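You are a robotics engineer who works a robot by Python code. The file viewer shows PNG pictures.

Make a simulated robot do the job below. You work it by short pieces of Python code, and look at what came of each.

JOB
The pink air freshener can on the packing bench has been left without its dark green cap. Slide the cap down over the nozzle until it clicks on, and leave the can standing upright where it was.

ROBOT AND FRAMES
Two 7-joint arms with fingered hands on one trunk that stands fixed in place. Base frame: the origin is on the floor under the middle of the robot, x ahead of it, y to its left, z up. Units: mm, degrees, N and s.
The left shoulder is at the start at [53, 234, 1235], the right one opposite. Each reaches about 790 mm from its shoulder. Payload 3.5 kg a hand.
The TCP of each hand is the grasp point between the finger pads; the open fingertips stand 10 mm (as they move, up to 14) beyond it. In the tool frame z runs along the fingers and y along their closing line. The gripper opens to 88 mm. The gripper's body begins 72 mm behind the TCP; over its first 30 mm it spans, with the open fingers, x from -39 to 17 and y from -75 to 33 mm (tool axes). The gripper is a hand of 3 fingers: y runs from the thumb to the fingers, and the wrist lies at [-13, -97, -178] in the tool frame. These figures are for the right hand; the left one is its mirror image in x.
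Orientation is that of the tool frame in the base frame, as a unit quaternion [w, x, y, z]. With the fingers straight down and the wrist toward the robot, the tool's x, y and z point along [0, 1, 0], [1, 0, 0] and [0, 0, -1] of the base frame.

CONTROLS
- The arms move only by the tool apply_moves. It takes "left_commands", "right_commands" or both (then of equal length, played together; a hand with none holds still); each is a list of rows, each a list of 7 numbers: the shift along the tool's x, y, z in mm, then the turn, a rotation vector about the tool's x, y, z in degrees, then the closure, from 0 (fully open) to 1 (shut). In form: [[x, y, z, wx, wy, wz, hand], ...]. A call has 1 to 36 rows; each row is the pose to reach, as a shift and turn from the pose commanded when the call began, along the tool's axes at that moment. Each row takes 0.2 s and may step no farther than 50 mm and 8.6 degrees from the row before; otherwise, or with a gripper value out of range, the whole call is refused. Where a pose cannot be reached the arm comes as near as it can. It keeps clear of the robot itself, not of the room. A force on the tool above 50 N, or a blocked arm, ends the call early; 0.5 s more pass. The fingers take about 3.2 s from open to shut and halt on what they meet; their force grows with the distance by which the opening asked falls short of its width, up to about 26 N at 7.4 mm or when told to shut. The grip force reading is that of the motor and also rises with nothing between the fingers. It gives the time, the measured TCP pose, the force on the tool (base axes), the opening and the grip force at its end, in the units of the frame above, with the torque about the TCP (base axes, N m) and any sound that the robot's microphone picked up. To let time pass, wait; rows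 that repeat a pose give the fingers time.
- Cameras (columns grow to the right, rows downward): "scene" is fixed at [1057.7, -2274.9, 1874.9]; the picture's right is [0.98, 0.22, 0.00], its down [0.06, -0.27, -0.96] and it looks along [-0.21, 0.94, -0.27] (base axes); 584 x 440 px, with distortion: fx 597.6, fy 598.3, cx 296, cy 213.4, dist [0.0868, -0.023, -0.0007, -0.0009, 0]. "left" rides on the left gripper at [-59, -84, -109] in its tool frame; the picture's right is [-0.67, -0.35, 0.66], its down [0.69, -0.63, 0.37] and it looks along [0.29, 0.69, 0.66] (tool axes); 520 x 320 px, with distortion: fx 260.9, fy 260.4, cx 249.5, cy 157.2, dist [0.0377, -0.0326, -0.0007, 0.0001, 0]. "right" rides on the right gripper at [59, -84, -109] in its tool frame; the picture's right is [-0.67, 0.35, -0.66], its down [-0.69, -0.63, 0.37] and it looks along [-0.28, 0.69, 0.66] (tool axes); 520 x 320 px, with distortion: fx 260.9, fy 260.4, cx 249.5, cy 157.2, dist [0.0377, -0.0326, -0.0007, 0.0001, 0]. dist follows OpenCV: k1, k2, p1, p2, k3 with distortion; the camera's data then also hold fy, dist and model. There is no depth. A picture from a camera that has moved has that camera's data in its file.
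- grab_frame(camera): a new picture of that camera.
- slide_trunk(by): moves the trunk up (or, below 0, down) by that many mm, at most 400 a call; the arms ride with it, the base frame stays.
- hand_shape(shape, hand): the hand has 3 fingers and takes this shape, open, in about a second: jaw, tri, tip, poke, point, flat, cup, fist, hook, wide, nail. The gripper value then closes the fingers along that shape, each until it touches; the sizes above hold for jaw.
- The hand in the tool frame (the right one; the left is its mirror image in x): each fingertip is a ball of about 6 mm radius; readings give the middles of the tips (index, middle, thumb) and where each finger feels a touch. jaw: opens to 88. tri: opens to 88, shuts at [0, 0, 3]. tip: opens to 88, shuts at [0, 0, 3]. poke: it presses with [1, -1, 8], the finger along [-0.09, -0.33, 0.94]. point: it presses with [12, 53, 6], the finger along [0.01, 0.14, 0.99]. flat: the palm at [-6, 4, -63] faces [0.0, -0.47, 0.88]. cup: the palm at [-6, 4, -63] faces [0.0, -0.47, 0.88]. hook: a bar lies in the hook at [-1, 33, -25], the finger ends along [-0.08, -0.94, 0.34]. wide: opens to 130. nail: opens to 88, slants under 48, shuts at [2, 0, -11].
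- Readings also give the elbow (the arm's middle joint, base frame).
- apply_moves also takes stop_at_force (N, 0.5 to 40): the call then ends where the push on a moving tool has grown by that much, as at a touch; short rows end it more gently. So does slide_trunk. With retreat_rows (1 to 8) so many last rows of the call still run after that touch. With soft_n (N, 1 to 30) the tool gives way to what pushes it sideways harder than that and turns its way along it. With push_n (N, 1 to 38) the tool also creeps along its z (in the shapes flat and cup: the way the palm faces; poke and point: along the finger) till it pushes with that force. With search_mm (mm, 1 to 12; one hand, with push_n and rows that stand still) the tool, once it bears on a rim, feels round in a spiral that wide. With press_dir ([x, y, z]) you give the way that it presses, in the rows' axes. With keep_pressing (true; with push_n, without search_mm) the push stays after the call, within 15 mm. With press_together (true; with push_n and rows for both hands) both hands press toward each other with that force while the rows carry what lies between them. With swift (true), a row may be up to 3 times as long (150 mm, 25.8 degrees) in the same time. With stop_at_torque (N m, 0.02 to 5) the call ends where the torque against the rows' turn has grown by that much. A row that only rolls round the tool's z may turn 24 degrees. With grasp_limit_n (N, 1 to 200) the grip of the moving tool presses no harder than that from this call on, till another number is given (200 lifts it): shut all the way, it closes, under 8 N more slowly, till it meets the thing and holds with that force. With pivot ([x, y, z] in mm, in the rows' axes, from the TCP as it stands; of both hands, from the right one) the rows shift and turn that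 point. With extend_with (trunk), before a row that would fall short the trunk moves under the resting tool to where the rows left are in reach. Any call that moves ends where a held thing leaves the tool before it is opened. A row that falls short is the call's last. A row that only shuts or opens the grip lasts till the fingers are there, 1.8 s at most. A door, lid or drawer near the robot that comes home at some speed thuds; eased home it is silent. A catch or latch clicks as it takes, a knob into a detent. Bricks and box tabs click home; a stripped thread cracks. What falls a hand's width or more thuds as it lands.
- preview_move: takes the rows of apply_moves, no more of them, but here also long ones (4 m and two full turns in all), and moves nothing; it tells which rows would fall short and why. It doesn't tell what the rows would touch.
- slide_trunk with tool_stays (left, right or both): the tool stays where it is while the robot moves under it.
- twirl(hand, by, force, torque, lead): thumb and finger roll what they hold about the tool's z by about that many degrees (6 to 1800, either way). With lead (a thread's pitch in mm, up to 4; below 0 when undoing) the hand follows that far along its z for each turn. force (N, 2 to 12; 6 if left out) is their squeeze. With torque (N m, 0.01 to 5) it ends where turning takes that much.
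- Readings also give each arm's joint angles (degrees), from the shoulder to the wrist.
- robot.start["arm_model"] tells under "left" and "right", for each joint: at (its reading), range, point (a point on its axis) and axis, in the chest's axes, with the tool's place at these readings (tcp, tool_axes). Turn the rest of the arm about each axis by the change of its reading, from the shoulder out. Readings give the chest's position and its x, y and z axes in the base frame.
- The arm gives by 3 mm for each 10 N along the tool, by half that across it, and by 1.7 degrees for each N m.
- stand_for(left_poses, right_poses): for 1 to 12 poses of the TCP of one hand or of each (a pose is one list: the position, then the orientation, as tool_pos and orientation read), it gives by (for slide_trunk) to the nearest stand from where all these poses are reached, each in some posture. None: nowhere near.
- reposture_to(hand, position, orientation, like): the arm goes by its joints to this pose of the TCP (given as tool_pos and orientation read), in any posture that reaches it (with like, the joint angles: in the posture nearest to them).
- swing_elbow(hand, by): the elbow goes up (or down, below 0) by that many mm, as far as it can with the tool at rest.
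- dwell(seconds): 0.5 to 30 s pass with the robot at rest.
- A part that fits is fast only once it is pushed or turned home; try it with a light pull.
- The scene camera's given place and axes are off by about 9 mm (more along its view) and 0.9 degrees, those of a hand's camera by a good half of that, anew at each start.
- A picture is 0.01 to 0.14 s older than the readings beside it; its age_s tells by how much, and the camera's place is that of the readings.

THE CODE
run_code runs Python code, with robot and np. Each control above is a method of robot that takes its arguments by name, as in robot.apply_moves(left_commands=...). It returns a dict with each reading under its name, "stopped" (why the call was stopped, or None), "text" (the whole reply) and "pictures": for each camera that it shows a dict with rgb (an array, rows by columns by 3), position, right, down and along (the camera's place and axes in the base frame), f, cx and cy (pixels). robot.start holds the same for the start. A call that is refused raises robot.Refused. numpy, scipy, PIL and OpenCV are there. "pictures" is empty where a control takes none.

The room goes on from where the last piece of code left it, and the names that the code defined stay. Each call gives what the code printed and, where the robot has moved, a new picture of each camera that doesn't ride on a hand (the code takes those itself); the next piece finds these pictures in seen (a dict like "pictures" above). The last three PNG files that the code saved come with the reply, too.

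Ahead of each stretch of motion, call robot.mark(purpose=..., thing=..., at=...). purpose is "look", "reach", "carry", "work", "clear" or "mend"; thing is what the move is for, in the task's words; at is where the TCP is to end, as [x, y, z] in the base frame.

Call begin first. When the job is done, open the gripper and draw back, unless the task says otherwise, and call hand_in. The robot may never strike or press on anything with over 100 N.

Request:
begin()

```text
The code runs in /workdir/runs/start0.
t: 0.0
left_tool_pos: [424.9, 263.7, 1309.1]
left_orientation: [0.001, 0.707, 0.707, -0.001]
left_contact_force: [0.3, -0.5, -0.4]
left_wrist_torque: [0.01, 0.03, -0.03]
left_gripper_width: 87.6
left_finger_force: 0.0
left_shape: jaw
left_fingertips: [[-5.6, 49.2, 2.0], [8.8, 50.7, 3.0], [0.3, -50.3, 1.3]]
left_joint angles: [97.9, 85.2, -46.0, 112.3, 133.4, -119.5, 92.7]
left_elbow: [189.1, 480.6, 1341.8]
right_tool_pos: [400.7, -65.7, 1224.6]
right_orientation: [0.0, 0.706, 0.708, -0.001]
right_contact_force: [-0.3, 0.6, -0.1]
right_wrist_torque: [0.0, 0.01, 0.01]
right_gripper_width: 87.5
right_finger_force: 0.0
right_shape: jaw
right_fingertips: [[5.2, 48.6, 2.2], [-8.7, 50.7, 3.2], [-0.1, -50.4, 0.0]]
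right_joint angles: [117.7, 58.2, -73.0, 122.0, 121.5, -108.4, 125.2]
right_elbow: [277.4, -363.9, 1393.8]
trunk travel left (down, up): [-292.0, 163.0]
chest position: [-4.7, 0.2, 1216.5]
chest axes: [[0.9973, -0.0001, -0.074], [0.0, 1.0, -0.0007], [0.074, 0.0007, 0.9973]]
at 0 s; pictures: scene
```

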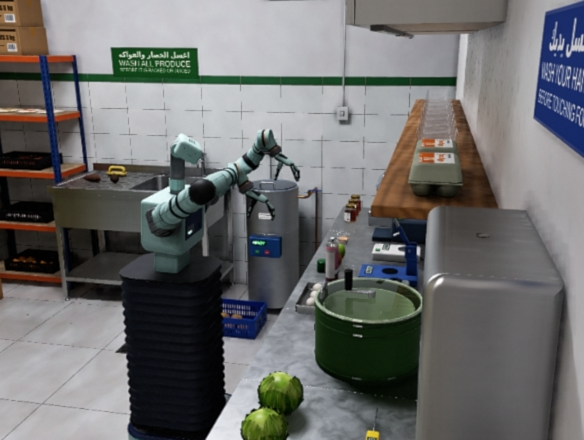

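```python
from PIL import Image
import cv2
def save(p,name,scale=2,box=None):
    im=Image.fromarray(p['rgb'])
    if box: im=im.crop(box)
    im=im.resize((int(im.width*scale),int(im.height*scale)),Image.BICUBIC); im.save(name)
P={}
for c in ['scene','left','right']:
    r=robot.grab_frame(camera=c); P[c]=r['pictures'][c]
    print(c,{k:v for k,v in P[c].items() if k!='rgb'})
save(P['scene'],'s.png',6,(270,180,440,330)); save(P['left'],'l.png',2.5); save(P['right'],'r.png',2.5)
print(robot.start.keys()); print(robot.start['arm_model'])
```

```text
scene {'position': array([ 1057.7, -2274.9,  1874.9]), 'right': array([0.9756, 0.2198, 0.    ]), 'down': array([ 0.06  , -0.2665, -0.962 ]), 'along': array([-0.2114,  0.9384, -0.2732]), 'f': 597.6, 'cx': 296.0, 'cy': 213.4, 'fy': 598.3, 'dist': array([ 0.0868, -0.023 , -0.0007, -0.0009,  0.    ]), 'model': 'radial', 'age_s': 0.067}
left {'position': array([ 342. ,  203.9, 1419.5]), 'right': array([-0.3494, -0.6708, -0.6542]), 'down': array([-0.6289,  0.6855, -0.367 ]), 'along': array([ 0.6946,  0.2831, -0.6613]), 'f': 260.9, 'cx': 249.5, 'cy': 157.2, 'fy': 260.4, 'dist': array([ 0.0377, -0.0326, -0.0007,  0.0001,  0.    ]), 'model': 'radial', 'age_s': 0.041}
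right {'position': array([ 317.1,   -7.1, 1335.4]), 'right': array([ 0.3505, -0.6693,  0.6552]), 'down': array([-0.6286, -0.6867, -0.3652]), 'along': array([ 0.6943, -0.2838, -0.6613]), 'f': 260.9, 'cx': 249.5, 'cy': 157.2, 'fy': 260.4, 'dist': array([ 0.0377, -0.0326, -0.0007,  0.0001,  0.    ]), 'model': 'radial', 'age_s': 0.044}
dict_keys(['stopped', 'text', 't', 'left_tool_pos', 'left_orientation', 'left_contact_force', 'left_wrist_torque', 'left_gripper_width', 'left_finger_force', 'left_shape', 'left_fingertips', 'left_joint angles', 'left_elbow', 'right_tool_pos', 'right_orientation', 'right_contact_force', 'right_wrist_torque', 'right_gripper_width', 'right_finger_force', 'right_shape', 'right_fingertips', 'right_joint angles', 'right_elbow', 'trunk travel left (down, up)', 'chest position', 'chest axes', 'pictures', 'arm_model'])
{'left': {'at': [97.93, 85.15, -46.03, 112.34, 133.35, -119.49, 92.68], 'range': [[-66.0, 170.0], [-23.0, 147.0], [-147.0, 147.0], [2.0, 144.0], [-164.0, 164.0], [-164.0, 164.0], [-172.0, 172.0]], 'point': [[37.1, 172.1, 1.2], [56.8, 232.8, 22.9], [90.3, 311.4, 52.3], [184.7, 480.7, 140.0], [235.6, 427.0, 201.0], [309.5, 274.8, 296.8], [345.8, 274.8, 255.5]], 'axis': [[0.0007, -0.9551, -0.2962], [-0.1401, -0.2934, 0.9457], [-0.3708, -0.8701, -0.3249], [0.7383, -0.0639, -0.6715], [-0.3803, 0.7828, -0.4926], [-0.9798, 0.0398, -0.1958], [-0.6605, -0.0004, 0.7508]], 'slides': [False, False, False, False, False, False, False], 'tcp': [419.5, 262.2, 126.8], 'tool_axes': [[-0.0008, 1.0, -0.0002], [0.9971, 0.0008, 0.0756], [0.0756, -0.0001, -0.9971]]}, 'right': {'at': [117.73, 58.21, -73.02, 122.02, 121.5, -108.39, 125.18], 'range': [[-66.0, 170.0], [-23.0, 147.0], [-147.0, 147.0], [2.0, 144.0], [-164.0, 164.0], [-164.0, 164.0], [-172.0, 172.0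]], 'point': [[37.1, -173.9, 0.9], [54.7, -232.7, 28.8], [114.9, -280.0, 76.7], [267.5, -365.7, 197.6], [290.4, -274.0, 214.1], [290.7, -79.7, 211.2], [327.0, -79.6, 169.9]], 'axis': [[-0.0006, -0.9556, 0.2948], [0.4673, -0.2609, -0.8447], [0.6666, -0.5236, 0.5306], [-0.6165, 0.0127, 0.7872], [0.0017, 0.9999, -0.0149], [0.8611, 0.5001, 0.0916], [0.66, 0.0013, -0.7512]], 'slides': [False, False, False, False, False, False, False], 'tcp': [400.7, -66.8, 41.1], 'tool_axes': [[-0.0015, 1.0, 0.0004], [0.9972, 0.0014, 0.075], [0.075, 0.0005, -0.9972]]}}
at 0 s; pictures: s.png, l.png, r.png
```

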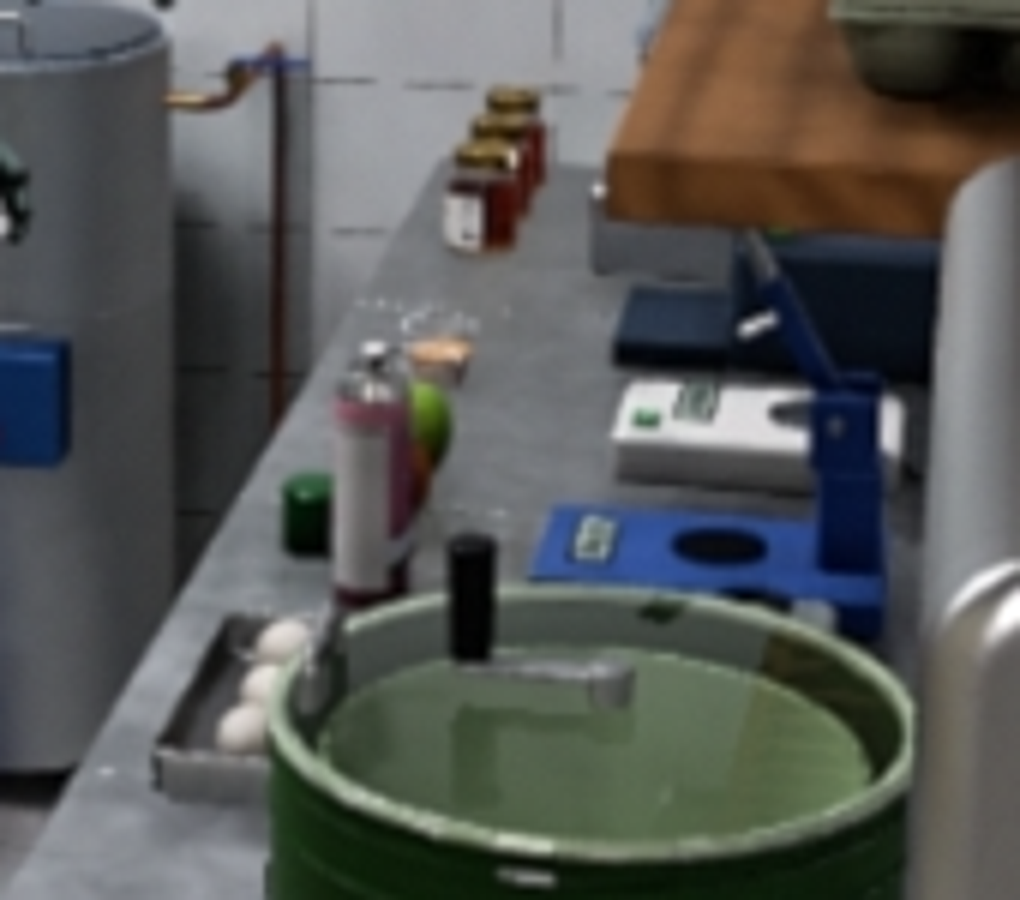

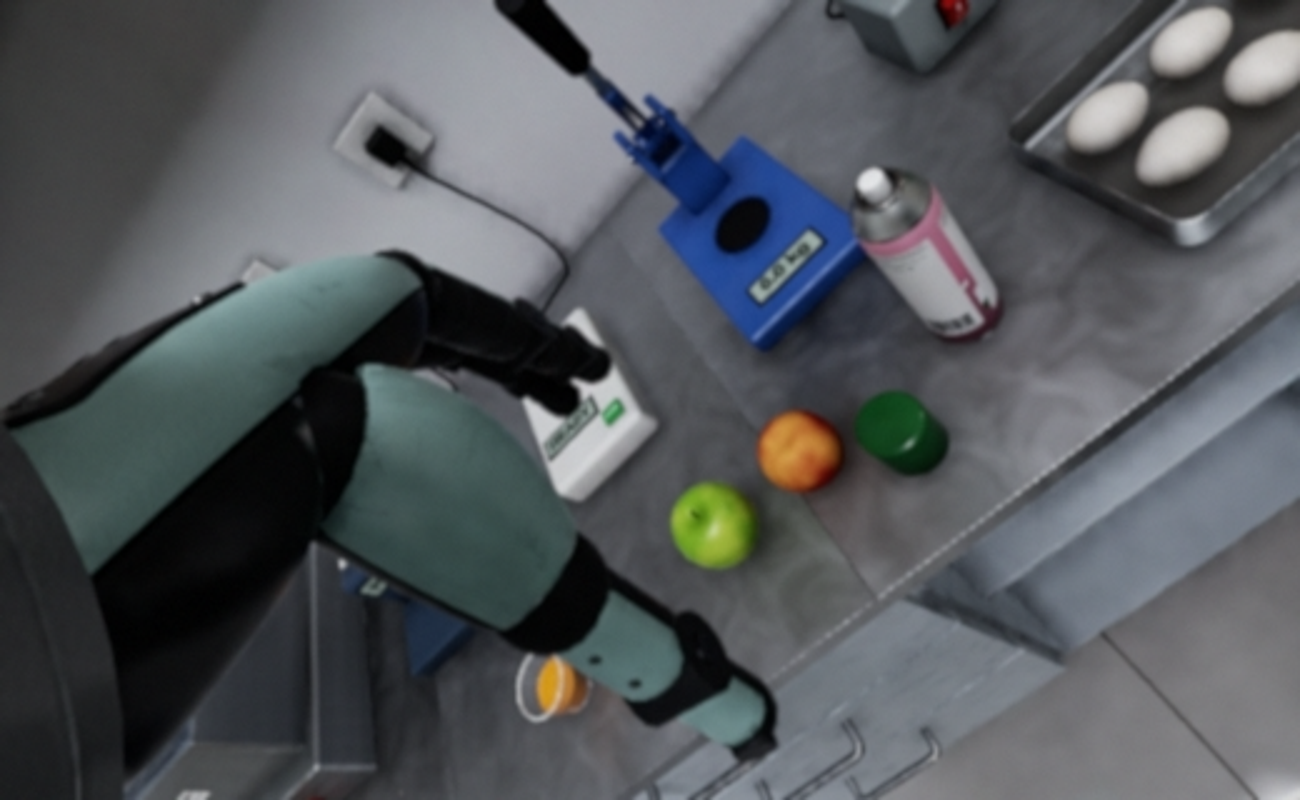

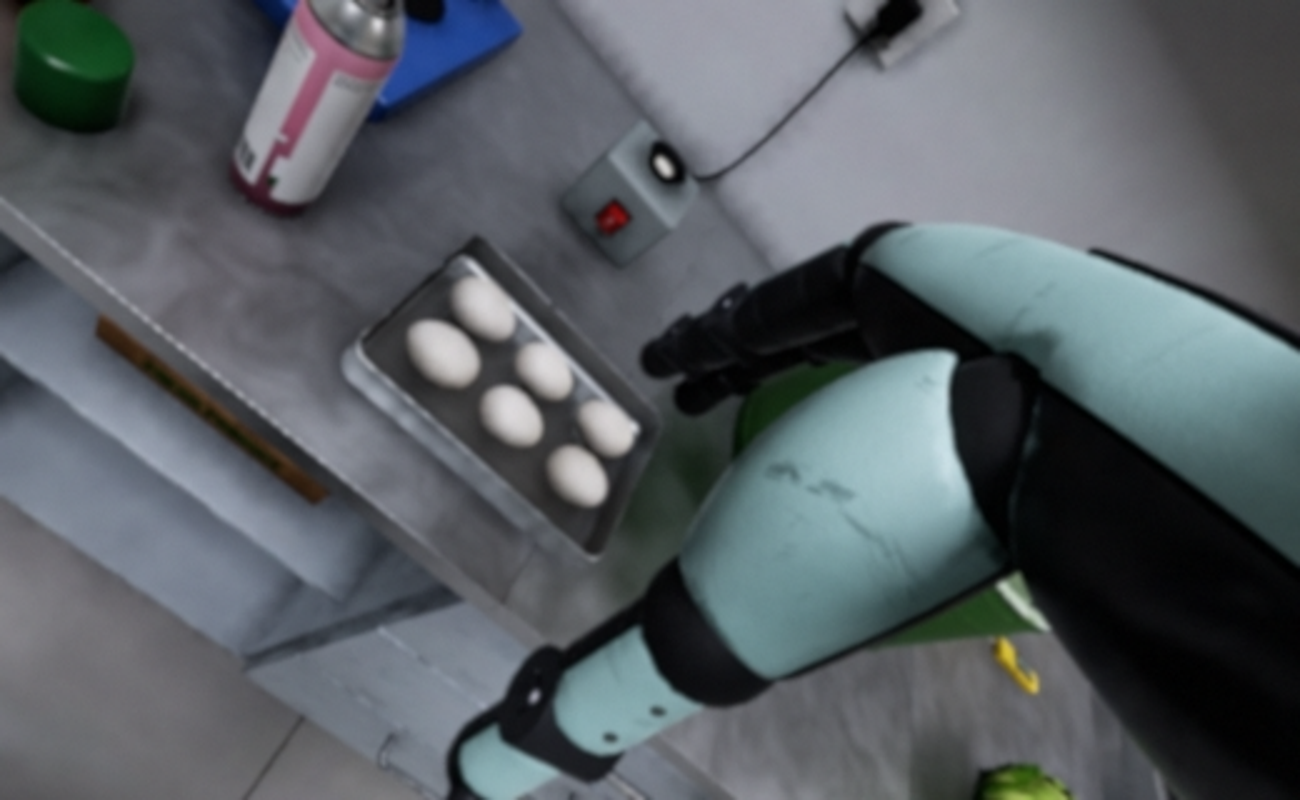

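```python
from scipy.spatial.transform import Rotation as Rot
from scipy.optimize import least_squares
def Kd(p): return np.array([[p['f'],0,p['cx']],[0,p.get('fy',p['f']),p['cy']],[0,0,1.]]), np.array(p['dist'],float)
def Rc(p):
    R=np.array([p['right'],p['down'],p['along']],float); u,s,v=np.linalg.svd(R); return u@v
def ray(p,u,v):
    K,d=Kd(p); x=cv2.undistortPoints(np.array([[[u,v]]],float),K,d)[0,0]
    r=Rc(p).T@np.array([x[0],x[1],1]); return np.array(p['position'],float), r/np.linalg.norm(r)
def proj(p,X):
    K,d=Kd(p); X=np.atleast_2d(np.array(X,float)); Y=(X-p['position'])@Rc(p).T
    return cv2.projectPoints(Y,np.zeros(3),np.zeros(3),K,d)[0][:,0]
def tri(obs):
    A=np.zeros((3,3));b=np.zeros(3);rs=[]
    for p,u,v in obs:
        o,r=ray(p,u,v);M=np.eye(3)-np.outer(r,r);A+=M;b+=M@o;rs.append((o,M))
    X=np.linalg.solve(A,b);return X,[round(float(np.linalg.norm(M@(X-o))),1) for o,M in rs]
def onz(p,u,v,z):
    o,r=ray(p,u,v);return o+r*(z-o[2])/r[2]
def avg(c,n=6):
    ps=[robot.grab_frame(camera=c)['pictures'][c] for i in range(n)]
    p=dict(ps[-1]); p['rgb']=np.mean([q['rgb'].astype(float) for q in ps],0).round().astype(np.uint8); return p
for c in P: P[c]=avg(c)
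save(P['left'],'l.png',8,(310,55,430,200)); save(P['right'],'r.png',7,(0,0,180,100)); save(P['scene'],'s.png',14,(305,225,355,290))
```

```text
at 0 s; pictures: l.png, r.png, s.png
```

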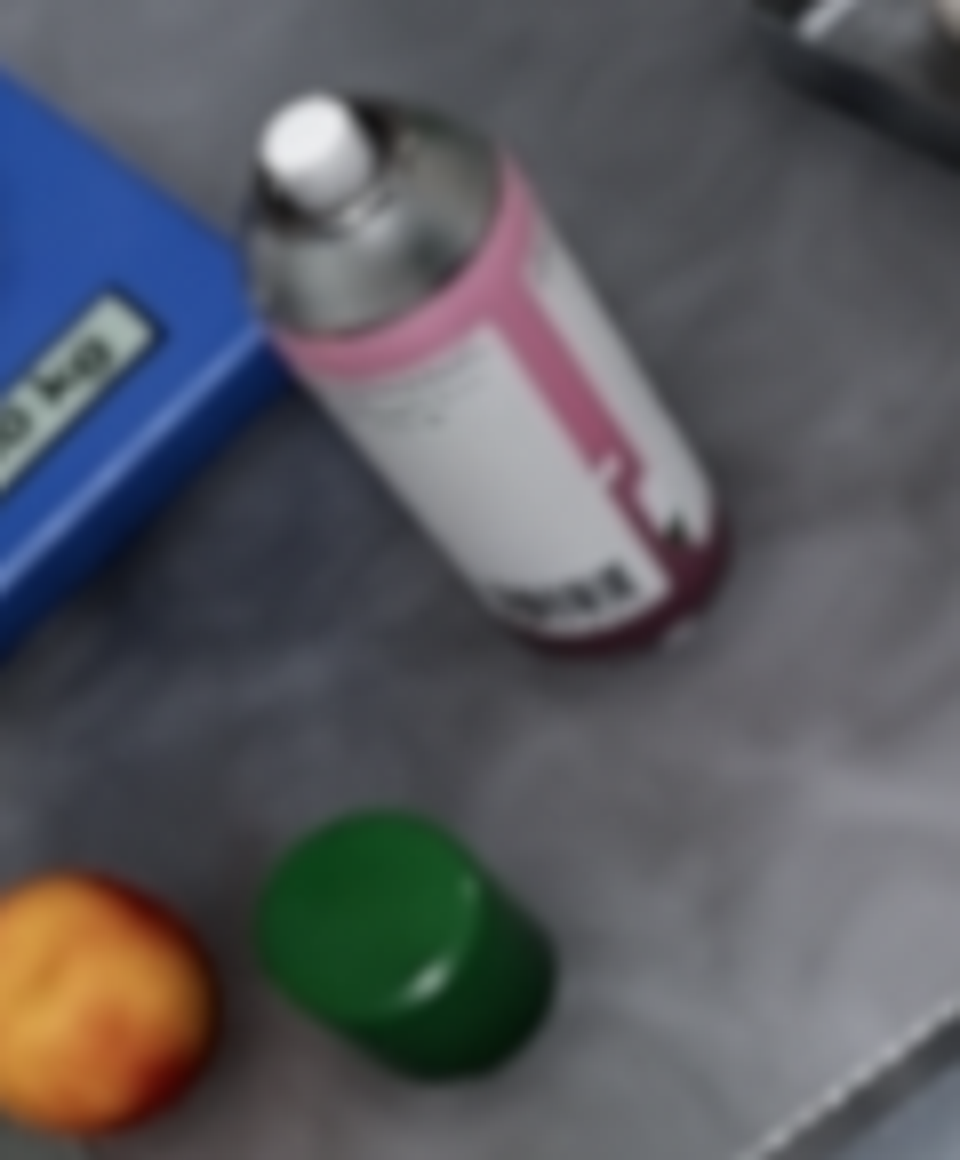

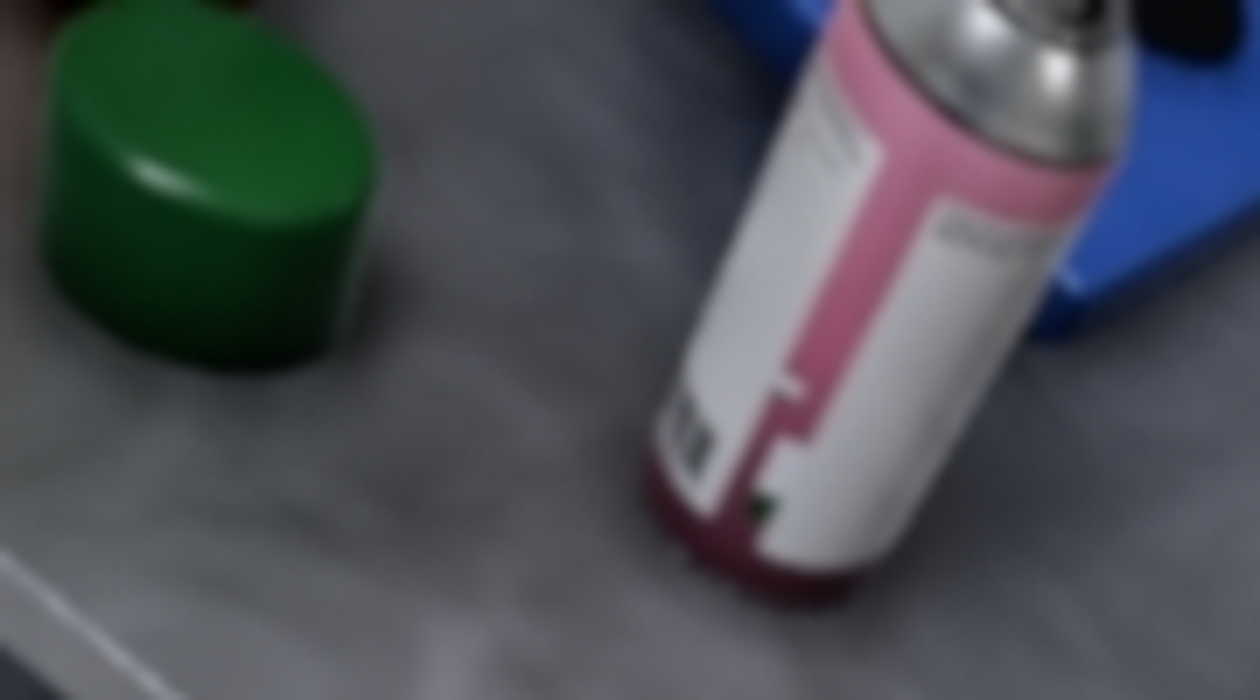

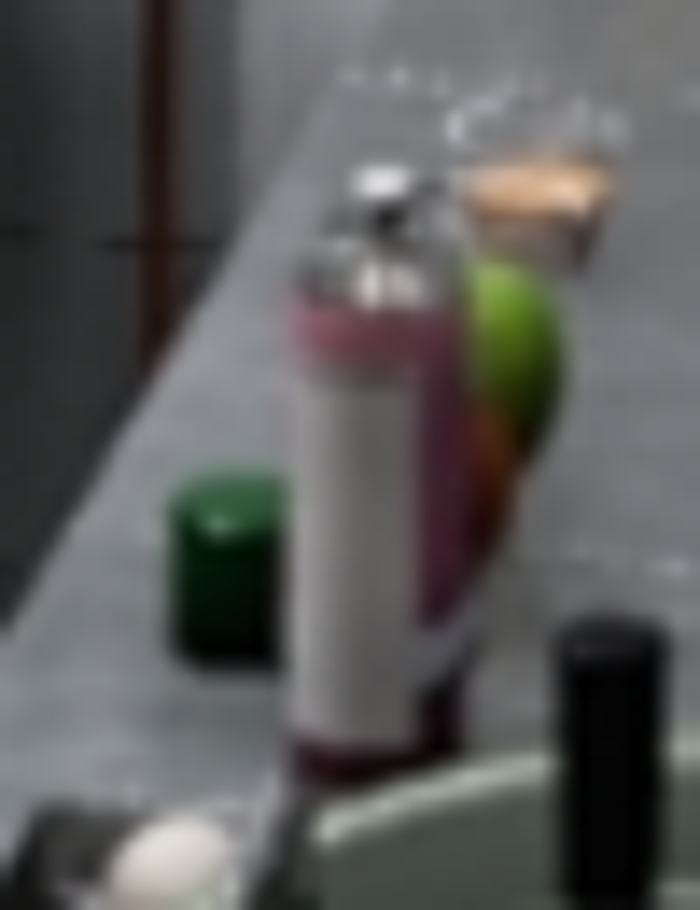

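```python
L=lambda U,V:(P['left'],310+U/8-.5,55+V/8-.5)
Rr=lambda U,V:(P['right'],U/7-.5,V/7-.5)
S=lambda U,V:(P['scene'],305+U/14-.5,225+V/14-.5)
Lf=lambda U,V:(P['left'],U/2.5-.5,V/2.5-.5)
Rf=lambda U,V:(P['right'],U/2.5-.5,V/2.5-.5)
np.set_printoptions(precision=2,suppress=True)
print('cap top',tri([L(368,915),Rr(213,108)]),tri([L(368,915),Rr(213,108),S(245,497)]),tri([L(368,915),S(245,497)]))
print('nozzle',tri([L(305,140),S(383,180)]))
print('label corner',tri([L(488,322),Rr(882,150)]))
print('label notch',tri([L(610,462),Rr(790,385)]))
print('label low corner',tri([L(670,585),Rr(712,520)]))
print('green mark',tri([L(678,530),Rr(760,507)]))
print('egg',tri([Lf(1182,146),Rf(443,353)]),tri([Lf(1107,118),Rf(483,308)]))
print('red switch',tri([Lf(953,8),Rf(612,217)]))
print('tray corner',tri([Lf(1187,228),Rf(358,348)]))
print('box corner',tri([Lf(922,73),Rf(620,266)]))
print('apple',tri([Lf(713,525),S(490,360)]))
```

```text
cap top (array([586.53, 224.92, 973.9 ]), [3.6, 3.6]) (array([610.15, 235.3 , 937.03]), [9.6, 11.9, 5.1]) (array([613.37, 226.29, 935.24]), [1.3, 1.3])
nozzle (array([ 673.92,  122.24, 1080.46]), [0.5, 0.5])
label corner (array([ 618.66,  127.87, 1062.39]), [1.9, 1.9])
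label notch (array([618.61, 123.36, 997.17]), [2.9, 2.9])
label low corner (array([620.35, 126.4 , 941.16]), [2.5, 2.5])
green mark (array([620.52, 118.69, 956.7 ]), [2.4, 2.4])
egg (array([619.2 , -33.19, 947.99]), [1.3, 1.3]) (array([676.91, -31.8 , 948.77]), [0.7, 0.7])
red switch (array([861.93, -60.32, 969.38]), [0.6, 0.6])
tray corner (array([576.16,   8.92, 943.66]), [0.3, 0.3])
box corner (array([1143.78, -141.02,  707.95]), [24.1, 24.1])
apple (array([662.99, 406.47, 921.44]), [4.9, 4.9])
at 0 s; pictures: none, as the robot has not moved
```

```python
def Rq(q): return Rot.from_quat([q[1],q[2],q[3],q[0]]).as_matrix()
def qR(R):
    q=Rot.from_matrix(R).as_quat(); return [q[3],q[0],q[1],q[2]]
st=robot.start
def tips(r,h): return np.array(r[h+'_tool_pos'])+np.array(r[h+'_fingertips'])@Rq(r[h+'_orientation']).T
def overlay(p,name,scale,box,pts=(),curves=()):
    im=Image.fromarray(p['rgb']).crop(box); im=np.array(im.resize((int(im.width*scale),int(im.height*scale)),Image.BICUBIC))
    im=(255*(im/255.)**0.7).astype(np.uint8)
    T=lambda X:((proj(p,X)+.5-np.array(box[:2]))*scale)
    for X in pts:
        u=T(X)[0]; cv2.drawMarker(im,(int(u[0]),int(u[1])),(255,0,0),cv2.MARKER_CROSS,12,1)
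    for C in curves:
        u=T(C)
        for a in u: 
            if np.all(np.abs(a)<1e4): cv2.circle(im,(int(round(a[0])),int(round(a[1]))),1,(255,255,0),-1)
    Image.fromarray(im).save(name)
overlay(P['left'],'l.png',6,(170,100,340,320),tips(st,'left'))
overlay(P['right'],'r.png',6,(160,100,330,320),tips(st,'right'))
overlay(P['scene'],'s.png',9,(215,115,325,230),list(tips(st,'left'))+list(tips(st,'right'))+[P['left']['position'],P['right']['position']])
print(st['left_tool_pos'],st['left_orientation'])
```

```text
[424.9, 263.7, 1309.1] [0.001, 0.707, 0.707, -0.001]
at 0 s; pictures: l.png, r.png, s.png
```

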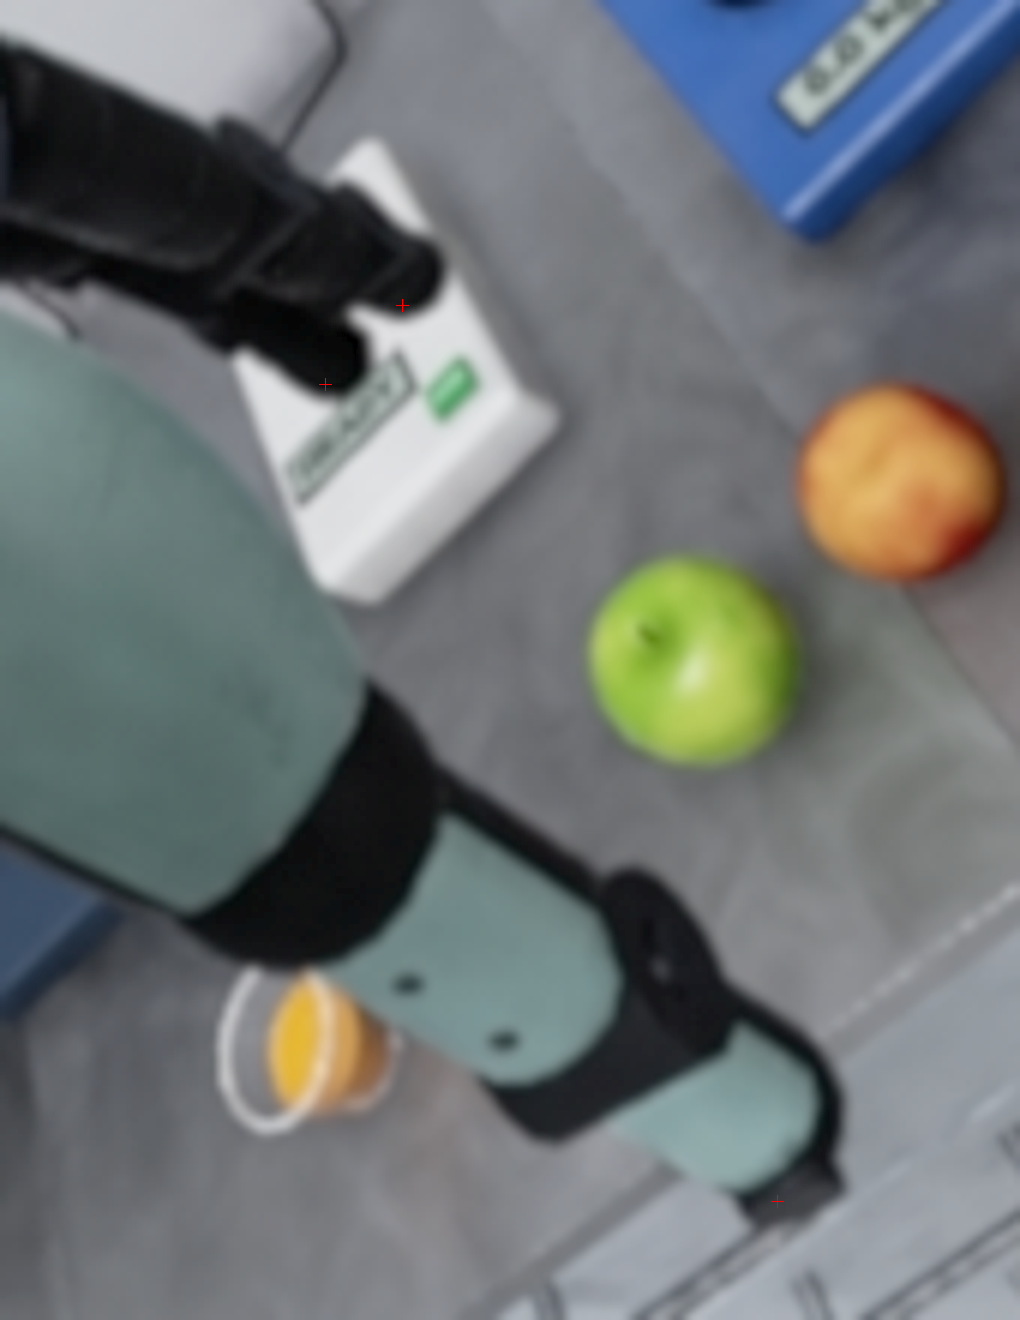

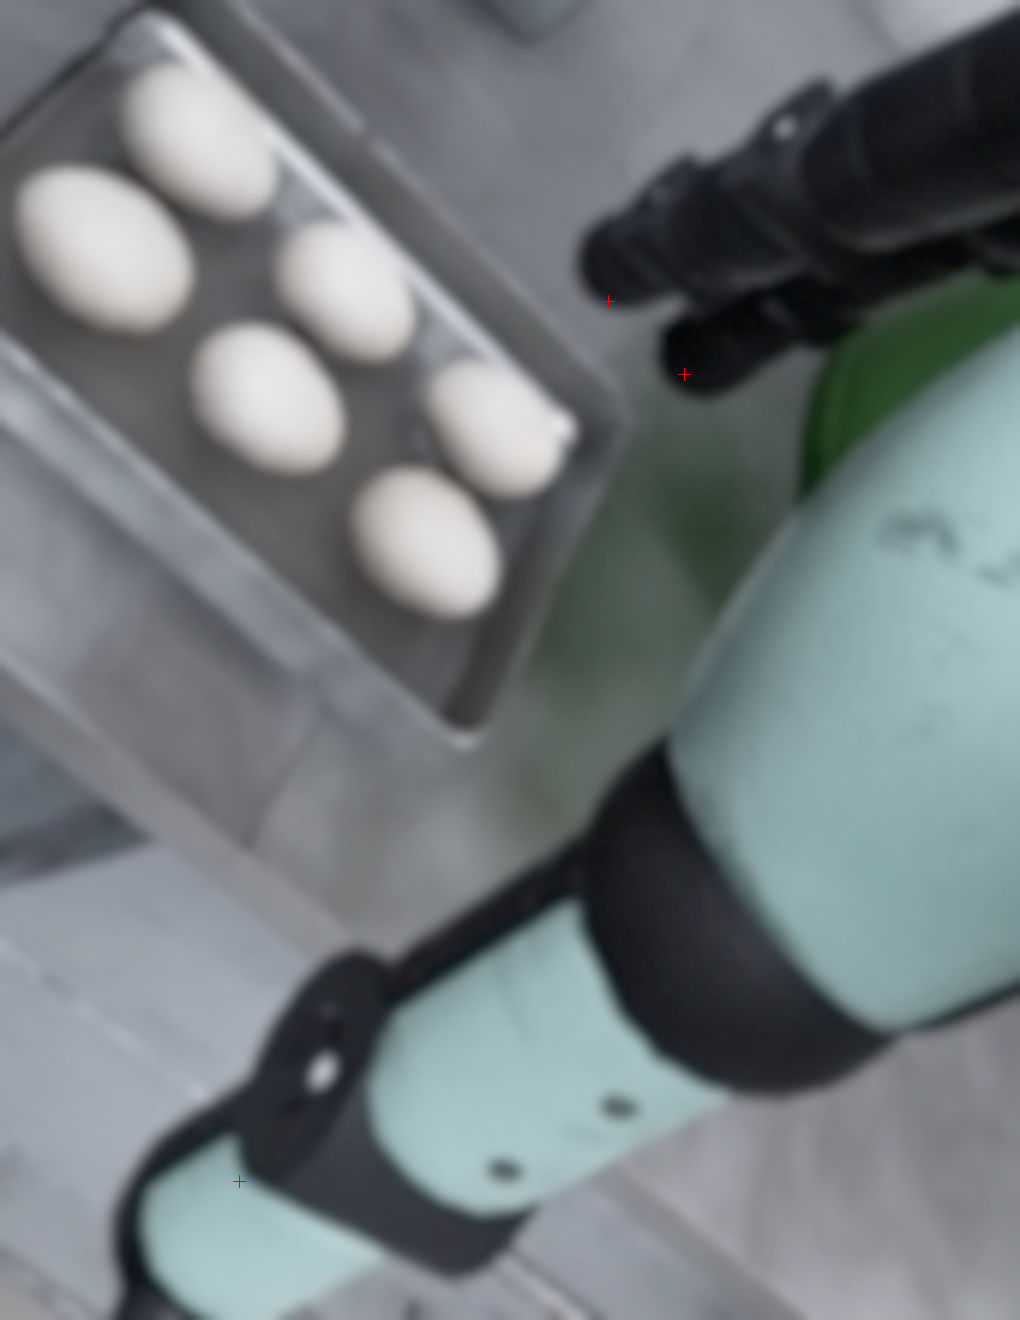

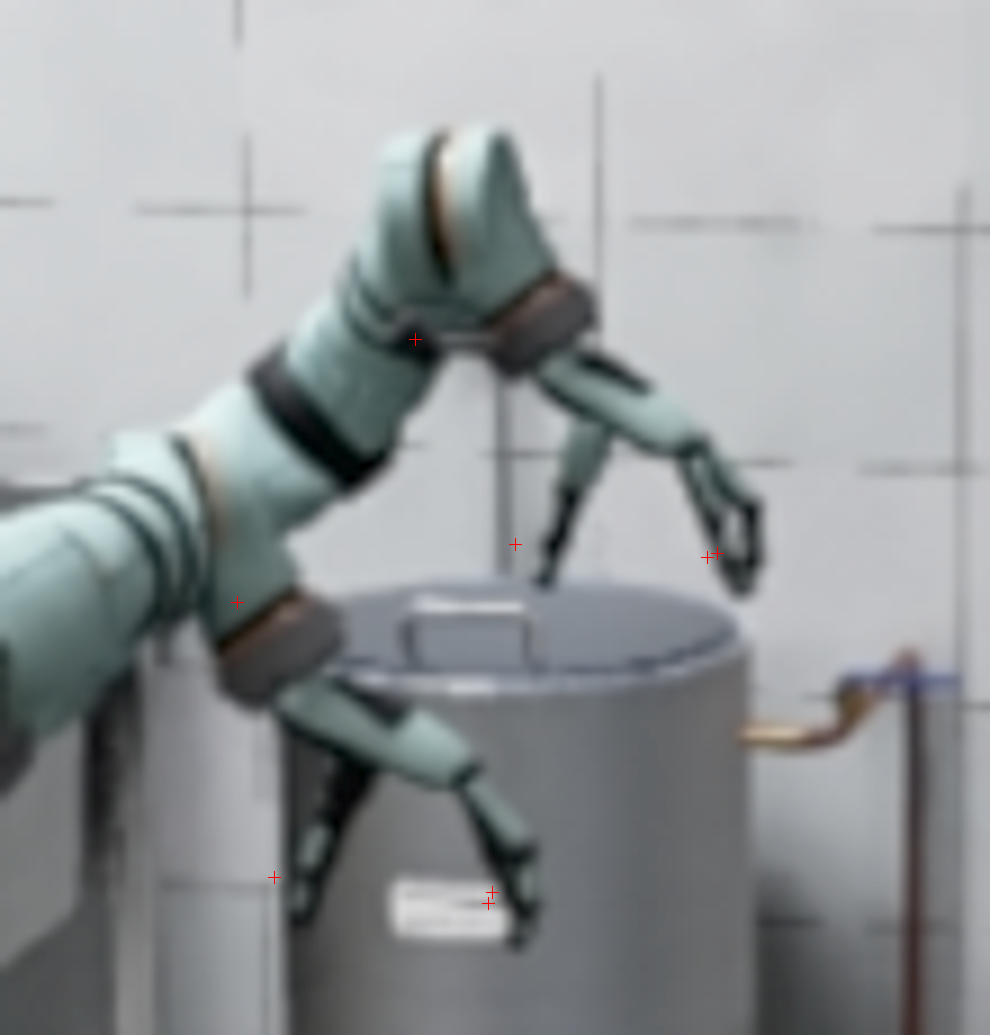

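```python
for c in P: P[c]['cam']=c
def corr(p,m):
    q=dict(p); R=Rc(p); q['position']=np.array(p['position'])+R.T@m[:3]
    R2=(R.T@Rot.from_rotvec(np.radians(m[3:])).as_matrix()).T
    q['right'],q['down'],q['along']=R2; return q
cams=['left','right','scene']
def BA(tracks,known,M0=None):
    names=list(tracks); X0=np.array([tri(tracks[n])[0] for n in names])
    sig=np.array([4,4,4,.45,.45,.45]*2+[7,7,12,.8,.8,.8])
    def f(x):
        M={c:x[6*i:6*i+6] for i,c in enumerate(cams)}; X=x[18:].reshape(-1,3); r=[x[:18]/sig]; cache={}
        def g(p):
            if id(p) not in cache: cache[id(p)]=corr(p,M[p['cam']])
            return cache[id(p)]
        for n,Xi in zip(names,X):
            for p,u,v in tracks[n]: r.append((proj(g(p),Xi)[0]-[u,v])/.5)
        for (p,u,v),Xi,s in known: r.append((proj(g(p),Xi)[0]-[u,v])/s)
        return np.concatenate(r)
    s=least_squares(f,np.r_[np.zeros(18),X0.ravel()],loss='soft_l1',f_scale=2)
    return {c:s.x[6*i:6*i+6] for i,c in enumerate(cams)},dict(zip(names,s.x[18:].reshape(-1,3))),s
tracks={'cap':[L(368,915),Rr(213,108),S(245,497)],'nozzle':[L(305,140),S(383,180)],'lc':[L(488,322),Rr(882,150)],'ln':[L(610,462),Rr(790,385)],'ll':[L(670,585),Rr(712,520)],'gm':[L(678,530),Rr(760,507)],
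'egg1':[Lf(1182,146),Rf(443,353),(P['scene'],270+287/6-.5,180+642/6-.5)],'egg2':[Lf(1107,118),Rf(483,308)],'egg3':[Lf(1191,42),Rf(544,369)],'egg4':[Lf(1270,67),Rf(511,415)],'sw':[Lf(953,8),Rf(612,217)],'apple':[Lf(713,525),S(455,360)],'juice':[Lf(551,686),S(537,185)]}
tl,tr=tips(st,'left'),tips(st,'right')
Z=lambda p,b,s,U,V:(p,b[0]+U/s-.5,b[1]+V/s-.5)
known=[(Z(P['scene'],(215,115),9,545,575),tl[2],1),(Z(P['scene'],(215,115),9,742,583),(tl[0]+tl[1])/2,1),(Z(P['scene'],(215,115),9,302,912),tr[2],1),(Z(P['scene'],(215,115),9,520,930),(tr[0]+tr[1])/2,1),
(Z(P['left'],(170,100),6,400,275),tl[0],2.5),(Z(P['left'],(170,100),6,327,355),tl[1],2.5),(Z(P['right'],(160,100),6,622,265),tr[0],2.5),(Z(P['right'],(160,100),6,700,355),tr[1],2.5)]
M,X,s=BA(tracks,known); print(M,s.cost); 
for n in X: print(n,X[n])
pl=corr(P['left'],M['left'])
zb=X['cap'][2]-50
print('peach',onz(pl,*Lf(800,451)[1:],zb+30),'press corner',onz(pl,*Lf(762,340)[1:],zb+25))
ps=corr(P['scene'],M['scene'])
for y in (-900,-600,-300,0): 
    o,r=ray(ps,371,215); print('shelf near corner',o+r*(y-o[1])/r[1])
for y in (600,1000,1400): 
    o,r=ray(ps,415,100); print('shelf far corner',o+r*(y-o[1])/r[1])
```

```text
{'left': array([ 0.19,  3.18, -1.76, -0.19, -0.02, -0.26]), 'right': array([-0.7 ,  1.57, 10.56, -0.39,  0.06,  0.2 ]), 'scene': array([-1.51,  0.16,  2.76,  0.34, -0.29,  0.22])} 5.84886970086651
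cap [598.62 227.3  951.87]
nozzle [ 657.88  127.9  1092.85]
lc [ 630.98  125.85 1045.42]
ln [630.18 121.32 978.52]
ll [631.79 124.44 920.9 ]
gm [631.87 116.44 937.12]
egg1 [627.19 -39.22 933.11]
egg2 [687.84 -38.4  931.74]
egg3 [ 685.36 -107.42  933.69]
egg4 [ 626.72 -107.16  934.43]
sw [886.45 -70.09 946.24]
apple [638.89 397.21 942.97]
juice [631.32 638.56 929.4 ]
peach [644.42 297.86 931.87] press corner [769.73 261.73 926.87]
shelf near corner [ 921.71 -900.   1489.41]
shelf near corner [ 892.44 -600.   1405.36]
shelf near corner [ 863.17 -300.   1321.31]
shelf near corner [ 833.9     0.   1237.26]
shelf far corner [ 960.92  600.   1631.82]
shelf far corner [ 947.73 1000.   1598.1 ]
shelf far corner [ 934.53 1400.   1564.38]
at 0 s; pictures: none, as the robot has not moved
```

```python
def Rdown(yaw): return Rot.from_euler('z',yaw,degrees=True).as_matrix()@np.array([[0,1,0],[1,0,0],[0,0,-1.]]).T
cmd={'p':np.array(st['left_tool_pos'],float),'R':Rq(st['left_orientation']),'g':0.}
def row(p,R,g): return list(cmd['R'].T@(np.array(p)-cmd['p']))+list(np.degrees(Rot.from_matrix(cmd['R'].T@R).as_rotvec()))+[float(g)]
def path(wps,R,g,n):
    from scipy.interpolate import PchipInterpolator
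    W=np.array([cmd['p']]+[np.array(w,float) for w in wps]); d=np.r_[0,np.cumsum(np.linalg.norm(np.diff(W,axis=0),axis=1)+1e-6)]
    f=PchipInterpolator(d/d[-1],W); rv=Rot.from_matrix(cmd['R'].T@R).as_rotvec(); out=[]
    for i in range(1,n+1):
        t=i/n; s=.35*t+.65*(3*t*t-2*t**3)
        out.append(row(f(s),cmd['R']@Rot.from_rotvec(rv*s).as_matrix(),cmd['g']+(g-cmd['g'])*s))
    return out
def show(r):
    print('\n'.join(l for l in r['text'].split('\n') if not l.startswith('right_')))
def go(wps,R,g,n,**kw):
    global last
    last=robot.apply_moves(left_commands=path(wps,R,g,n),**kw)
    cmd.update(p=np.array(wps[-1],float),R=R,g=g)
    if last['stopped']: cmd.update(p=np.array(last['left_tool_pos']),R=Rq(last['left_orientation']))
    show(last); return last
RG=Rdown(-10)
print(robot.preview_move(left_commands=[row(p,RG,0) for p in [(540,240,1130),(598,227,1000),(598,227,935),(605,215,1130),(658,128,1150),(658,128,1075),(658,128,1160),(540,200,1220)]])['text'])
```

```text
every row is in reach
left fingertips at the last pose, as now bent (base frame): [[586.0, 186.0, 1220.0], [590.0, 200.0, 1219.0], [490.0, 208.0, 1221.0]]
at 0 s; pictures: scene
```

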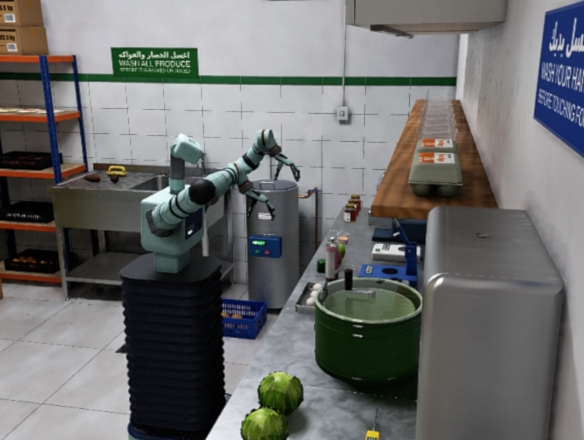

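```python
robot.mark(purpose='reach',thing='dark green cap',at=[598,227,937])
r=go([(548,238,1130)],RG,0,9)
def snap(c='left',n=6):
    p=avg(c,n); p['cam']=c
    rr=robot.grab_frame(camera=c); p['read']={k:v for k,v in rr.items() if k!='pictures'}; return p
A1=snap(); save(A1,'l.png',2.5); print(A1['read']['text'])
```

```text
t: 2.8
left_tool_pos: [547.6, 238.0, 1131.7]
left_orientation: [-0.002, 0.767, 0.642, 0.0]
left_contact_force: [0.5, 0.0, 0.5]
left_wrist_torque: [-0.02, 0.04, 0.03]
left_gripper_width: 87.8
left_finger_force: 0.0
left_shape: jaw
left_fingertips: [[-5.6, 49.2, 2.0], [8.8, 50.7, 3.0], [0.3, -50.3, 1.3]]
left_joint angles: [70.8, 67.4, -44.2, 103.3, 97.2, -93.5, 67.5]
left_elbow: [257.5, 458.7, 1227.3]
left joints allow a turn about the tool's z of: [100.0, -110.0]
trunk travel left (down, up): [-292.0, 163.0]
chest position: [-4.7, 0.7, 1215.4]
chest axes: [[0.9972, -0.0001, -0.075], [0.0, 1.0, -0.0007], [0.075, 0.0007, 0.9972]]
taken
at 3 s; pictures: scene, l.png
```

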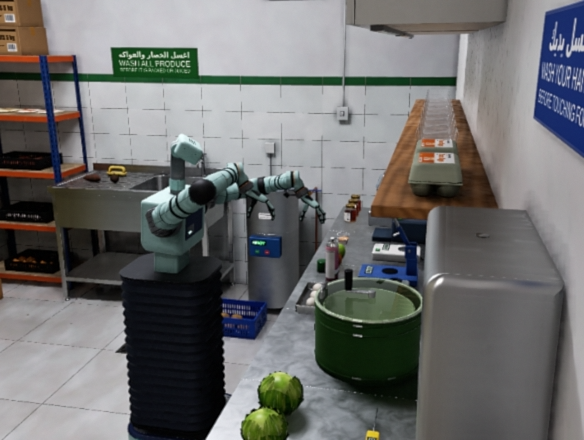

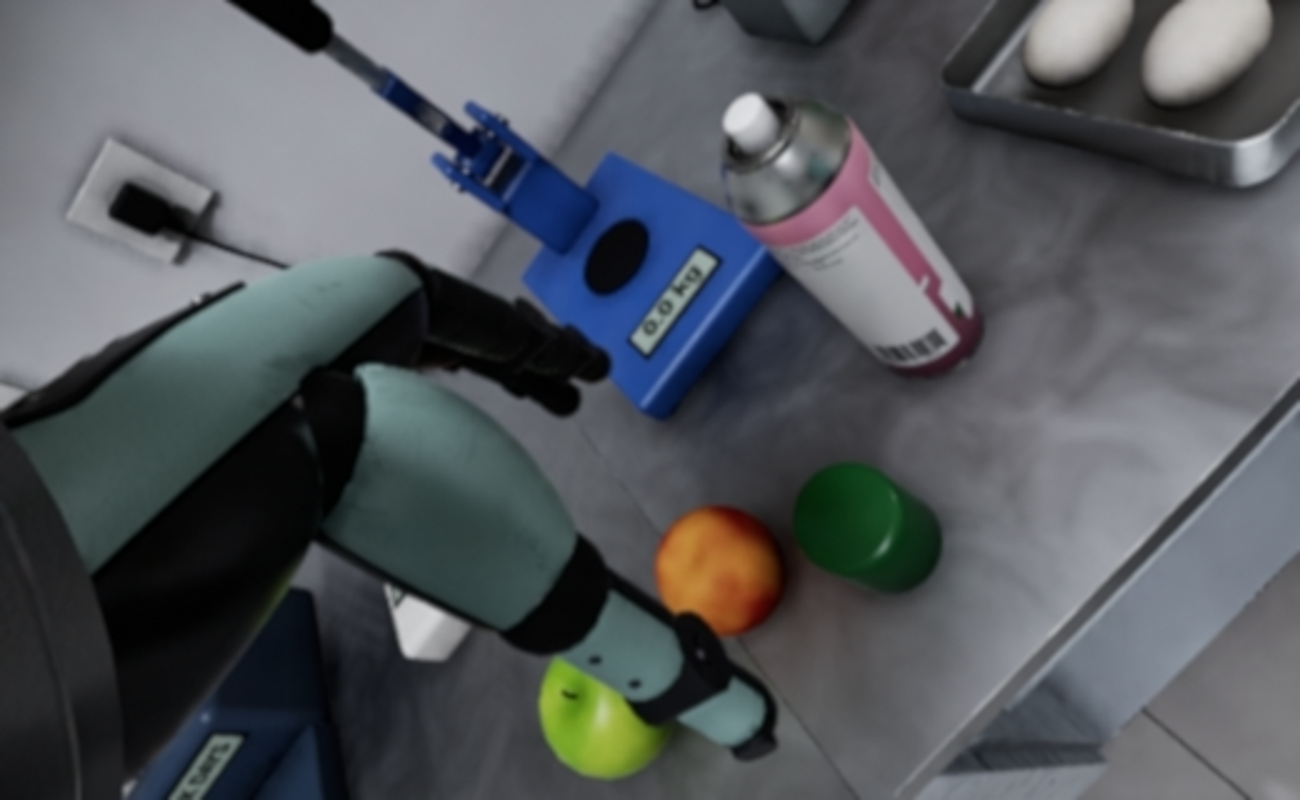

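```python
save(A1,'a.png',8,(280,25,405,160)); save(A1,'b.png',8,(255,170,390,265))
print(proj(corr(A1,M['left']),[X['cap'],X['nozzle']]))
```

```text
[[337.51 204.44]
 [296.36  43.56]]
at 3 s; pictures: a.png, b.png
```

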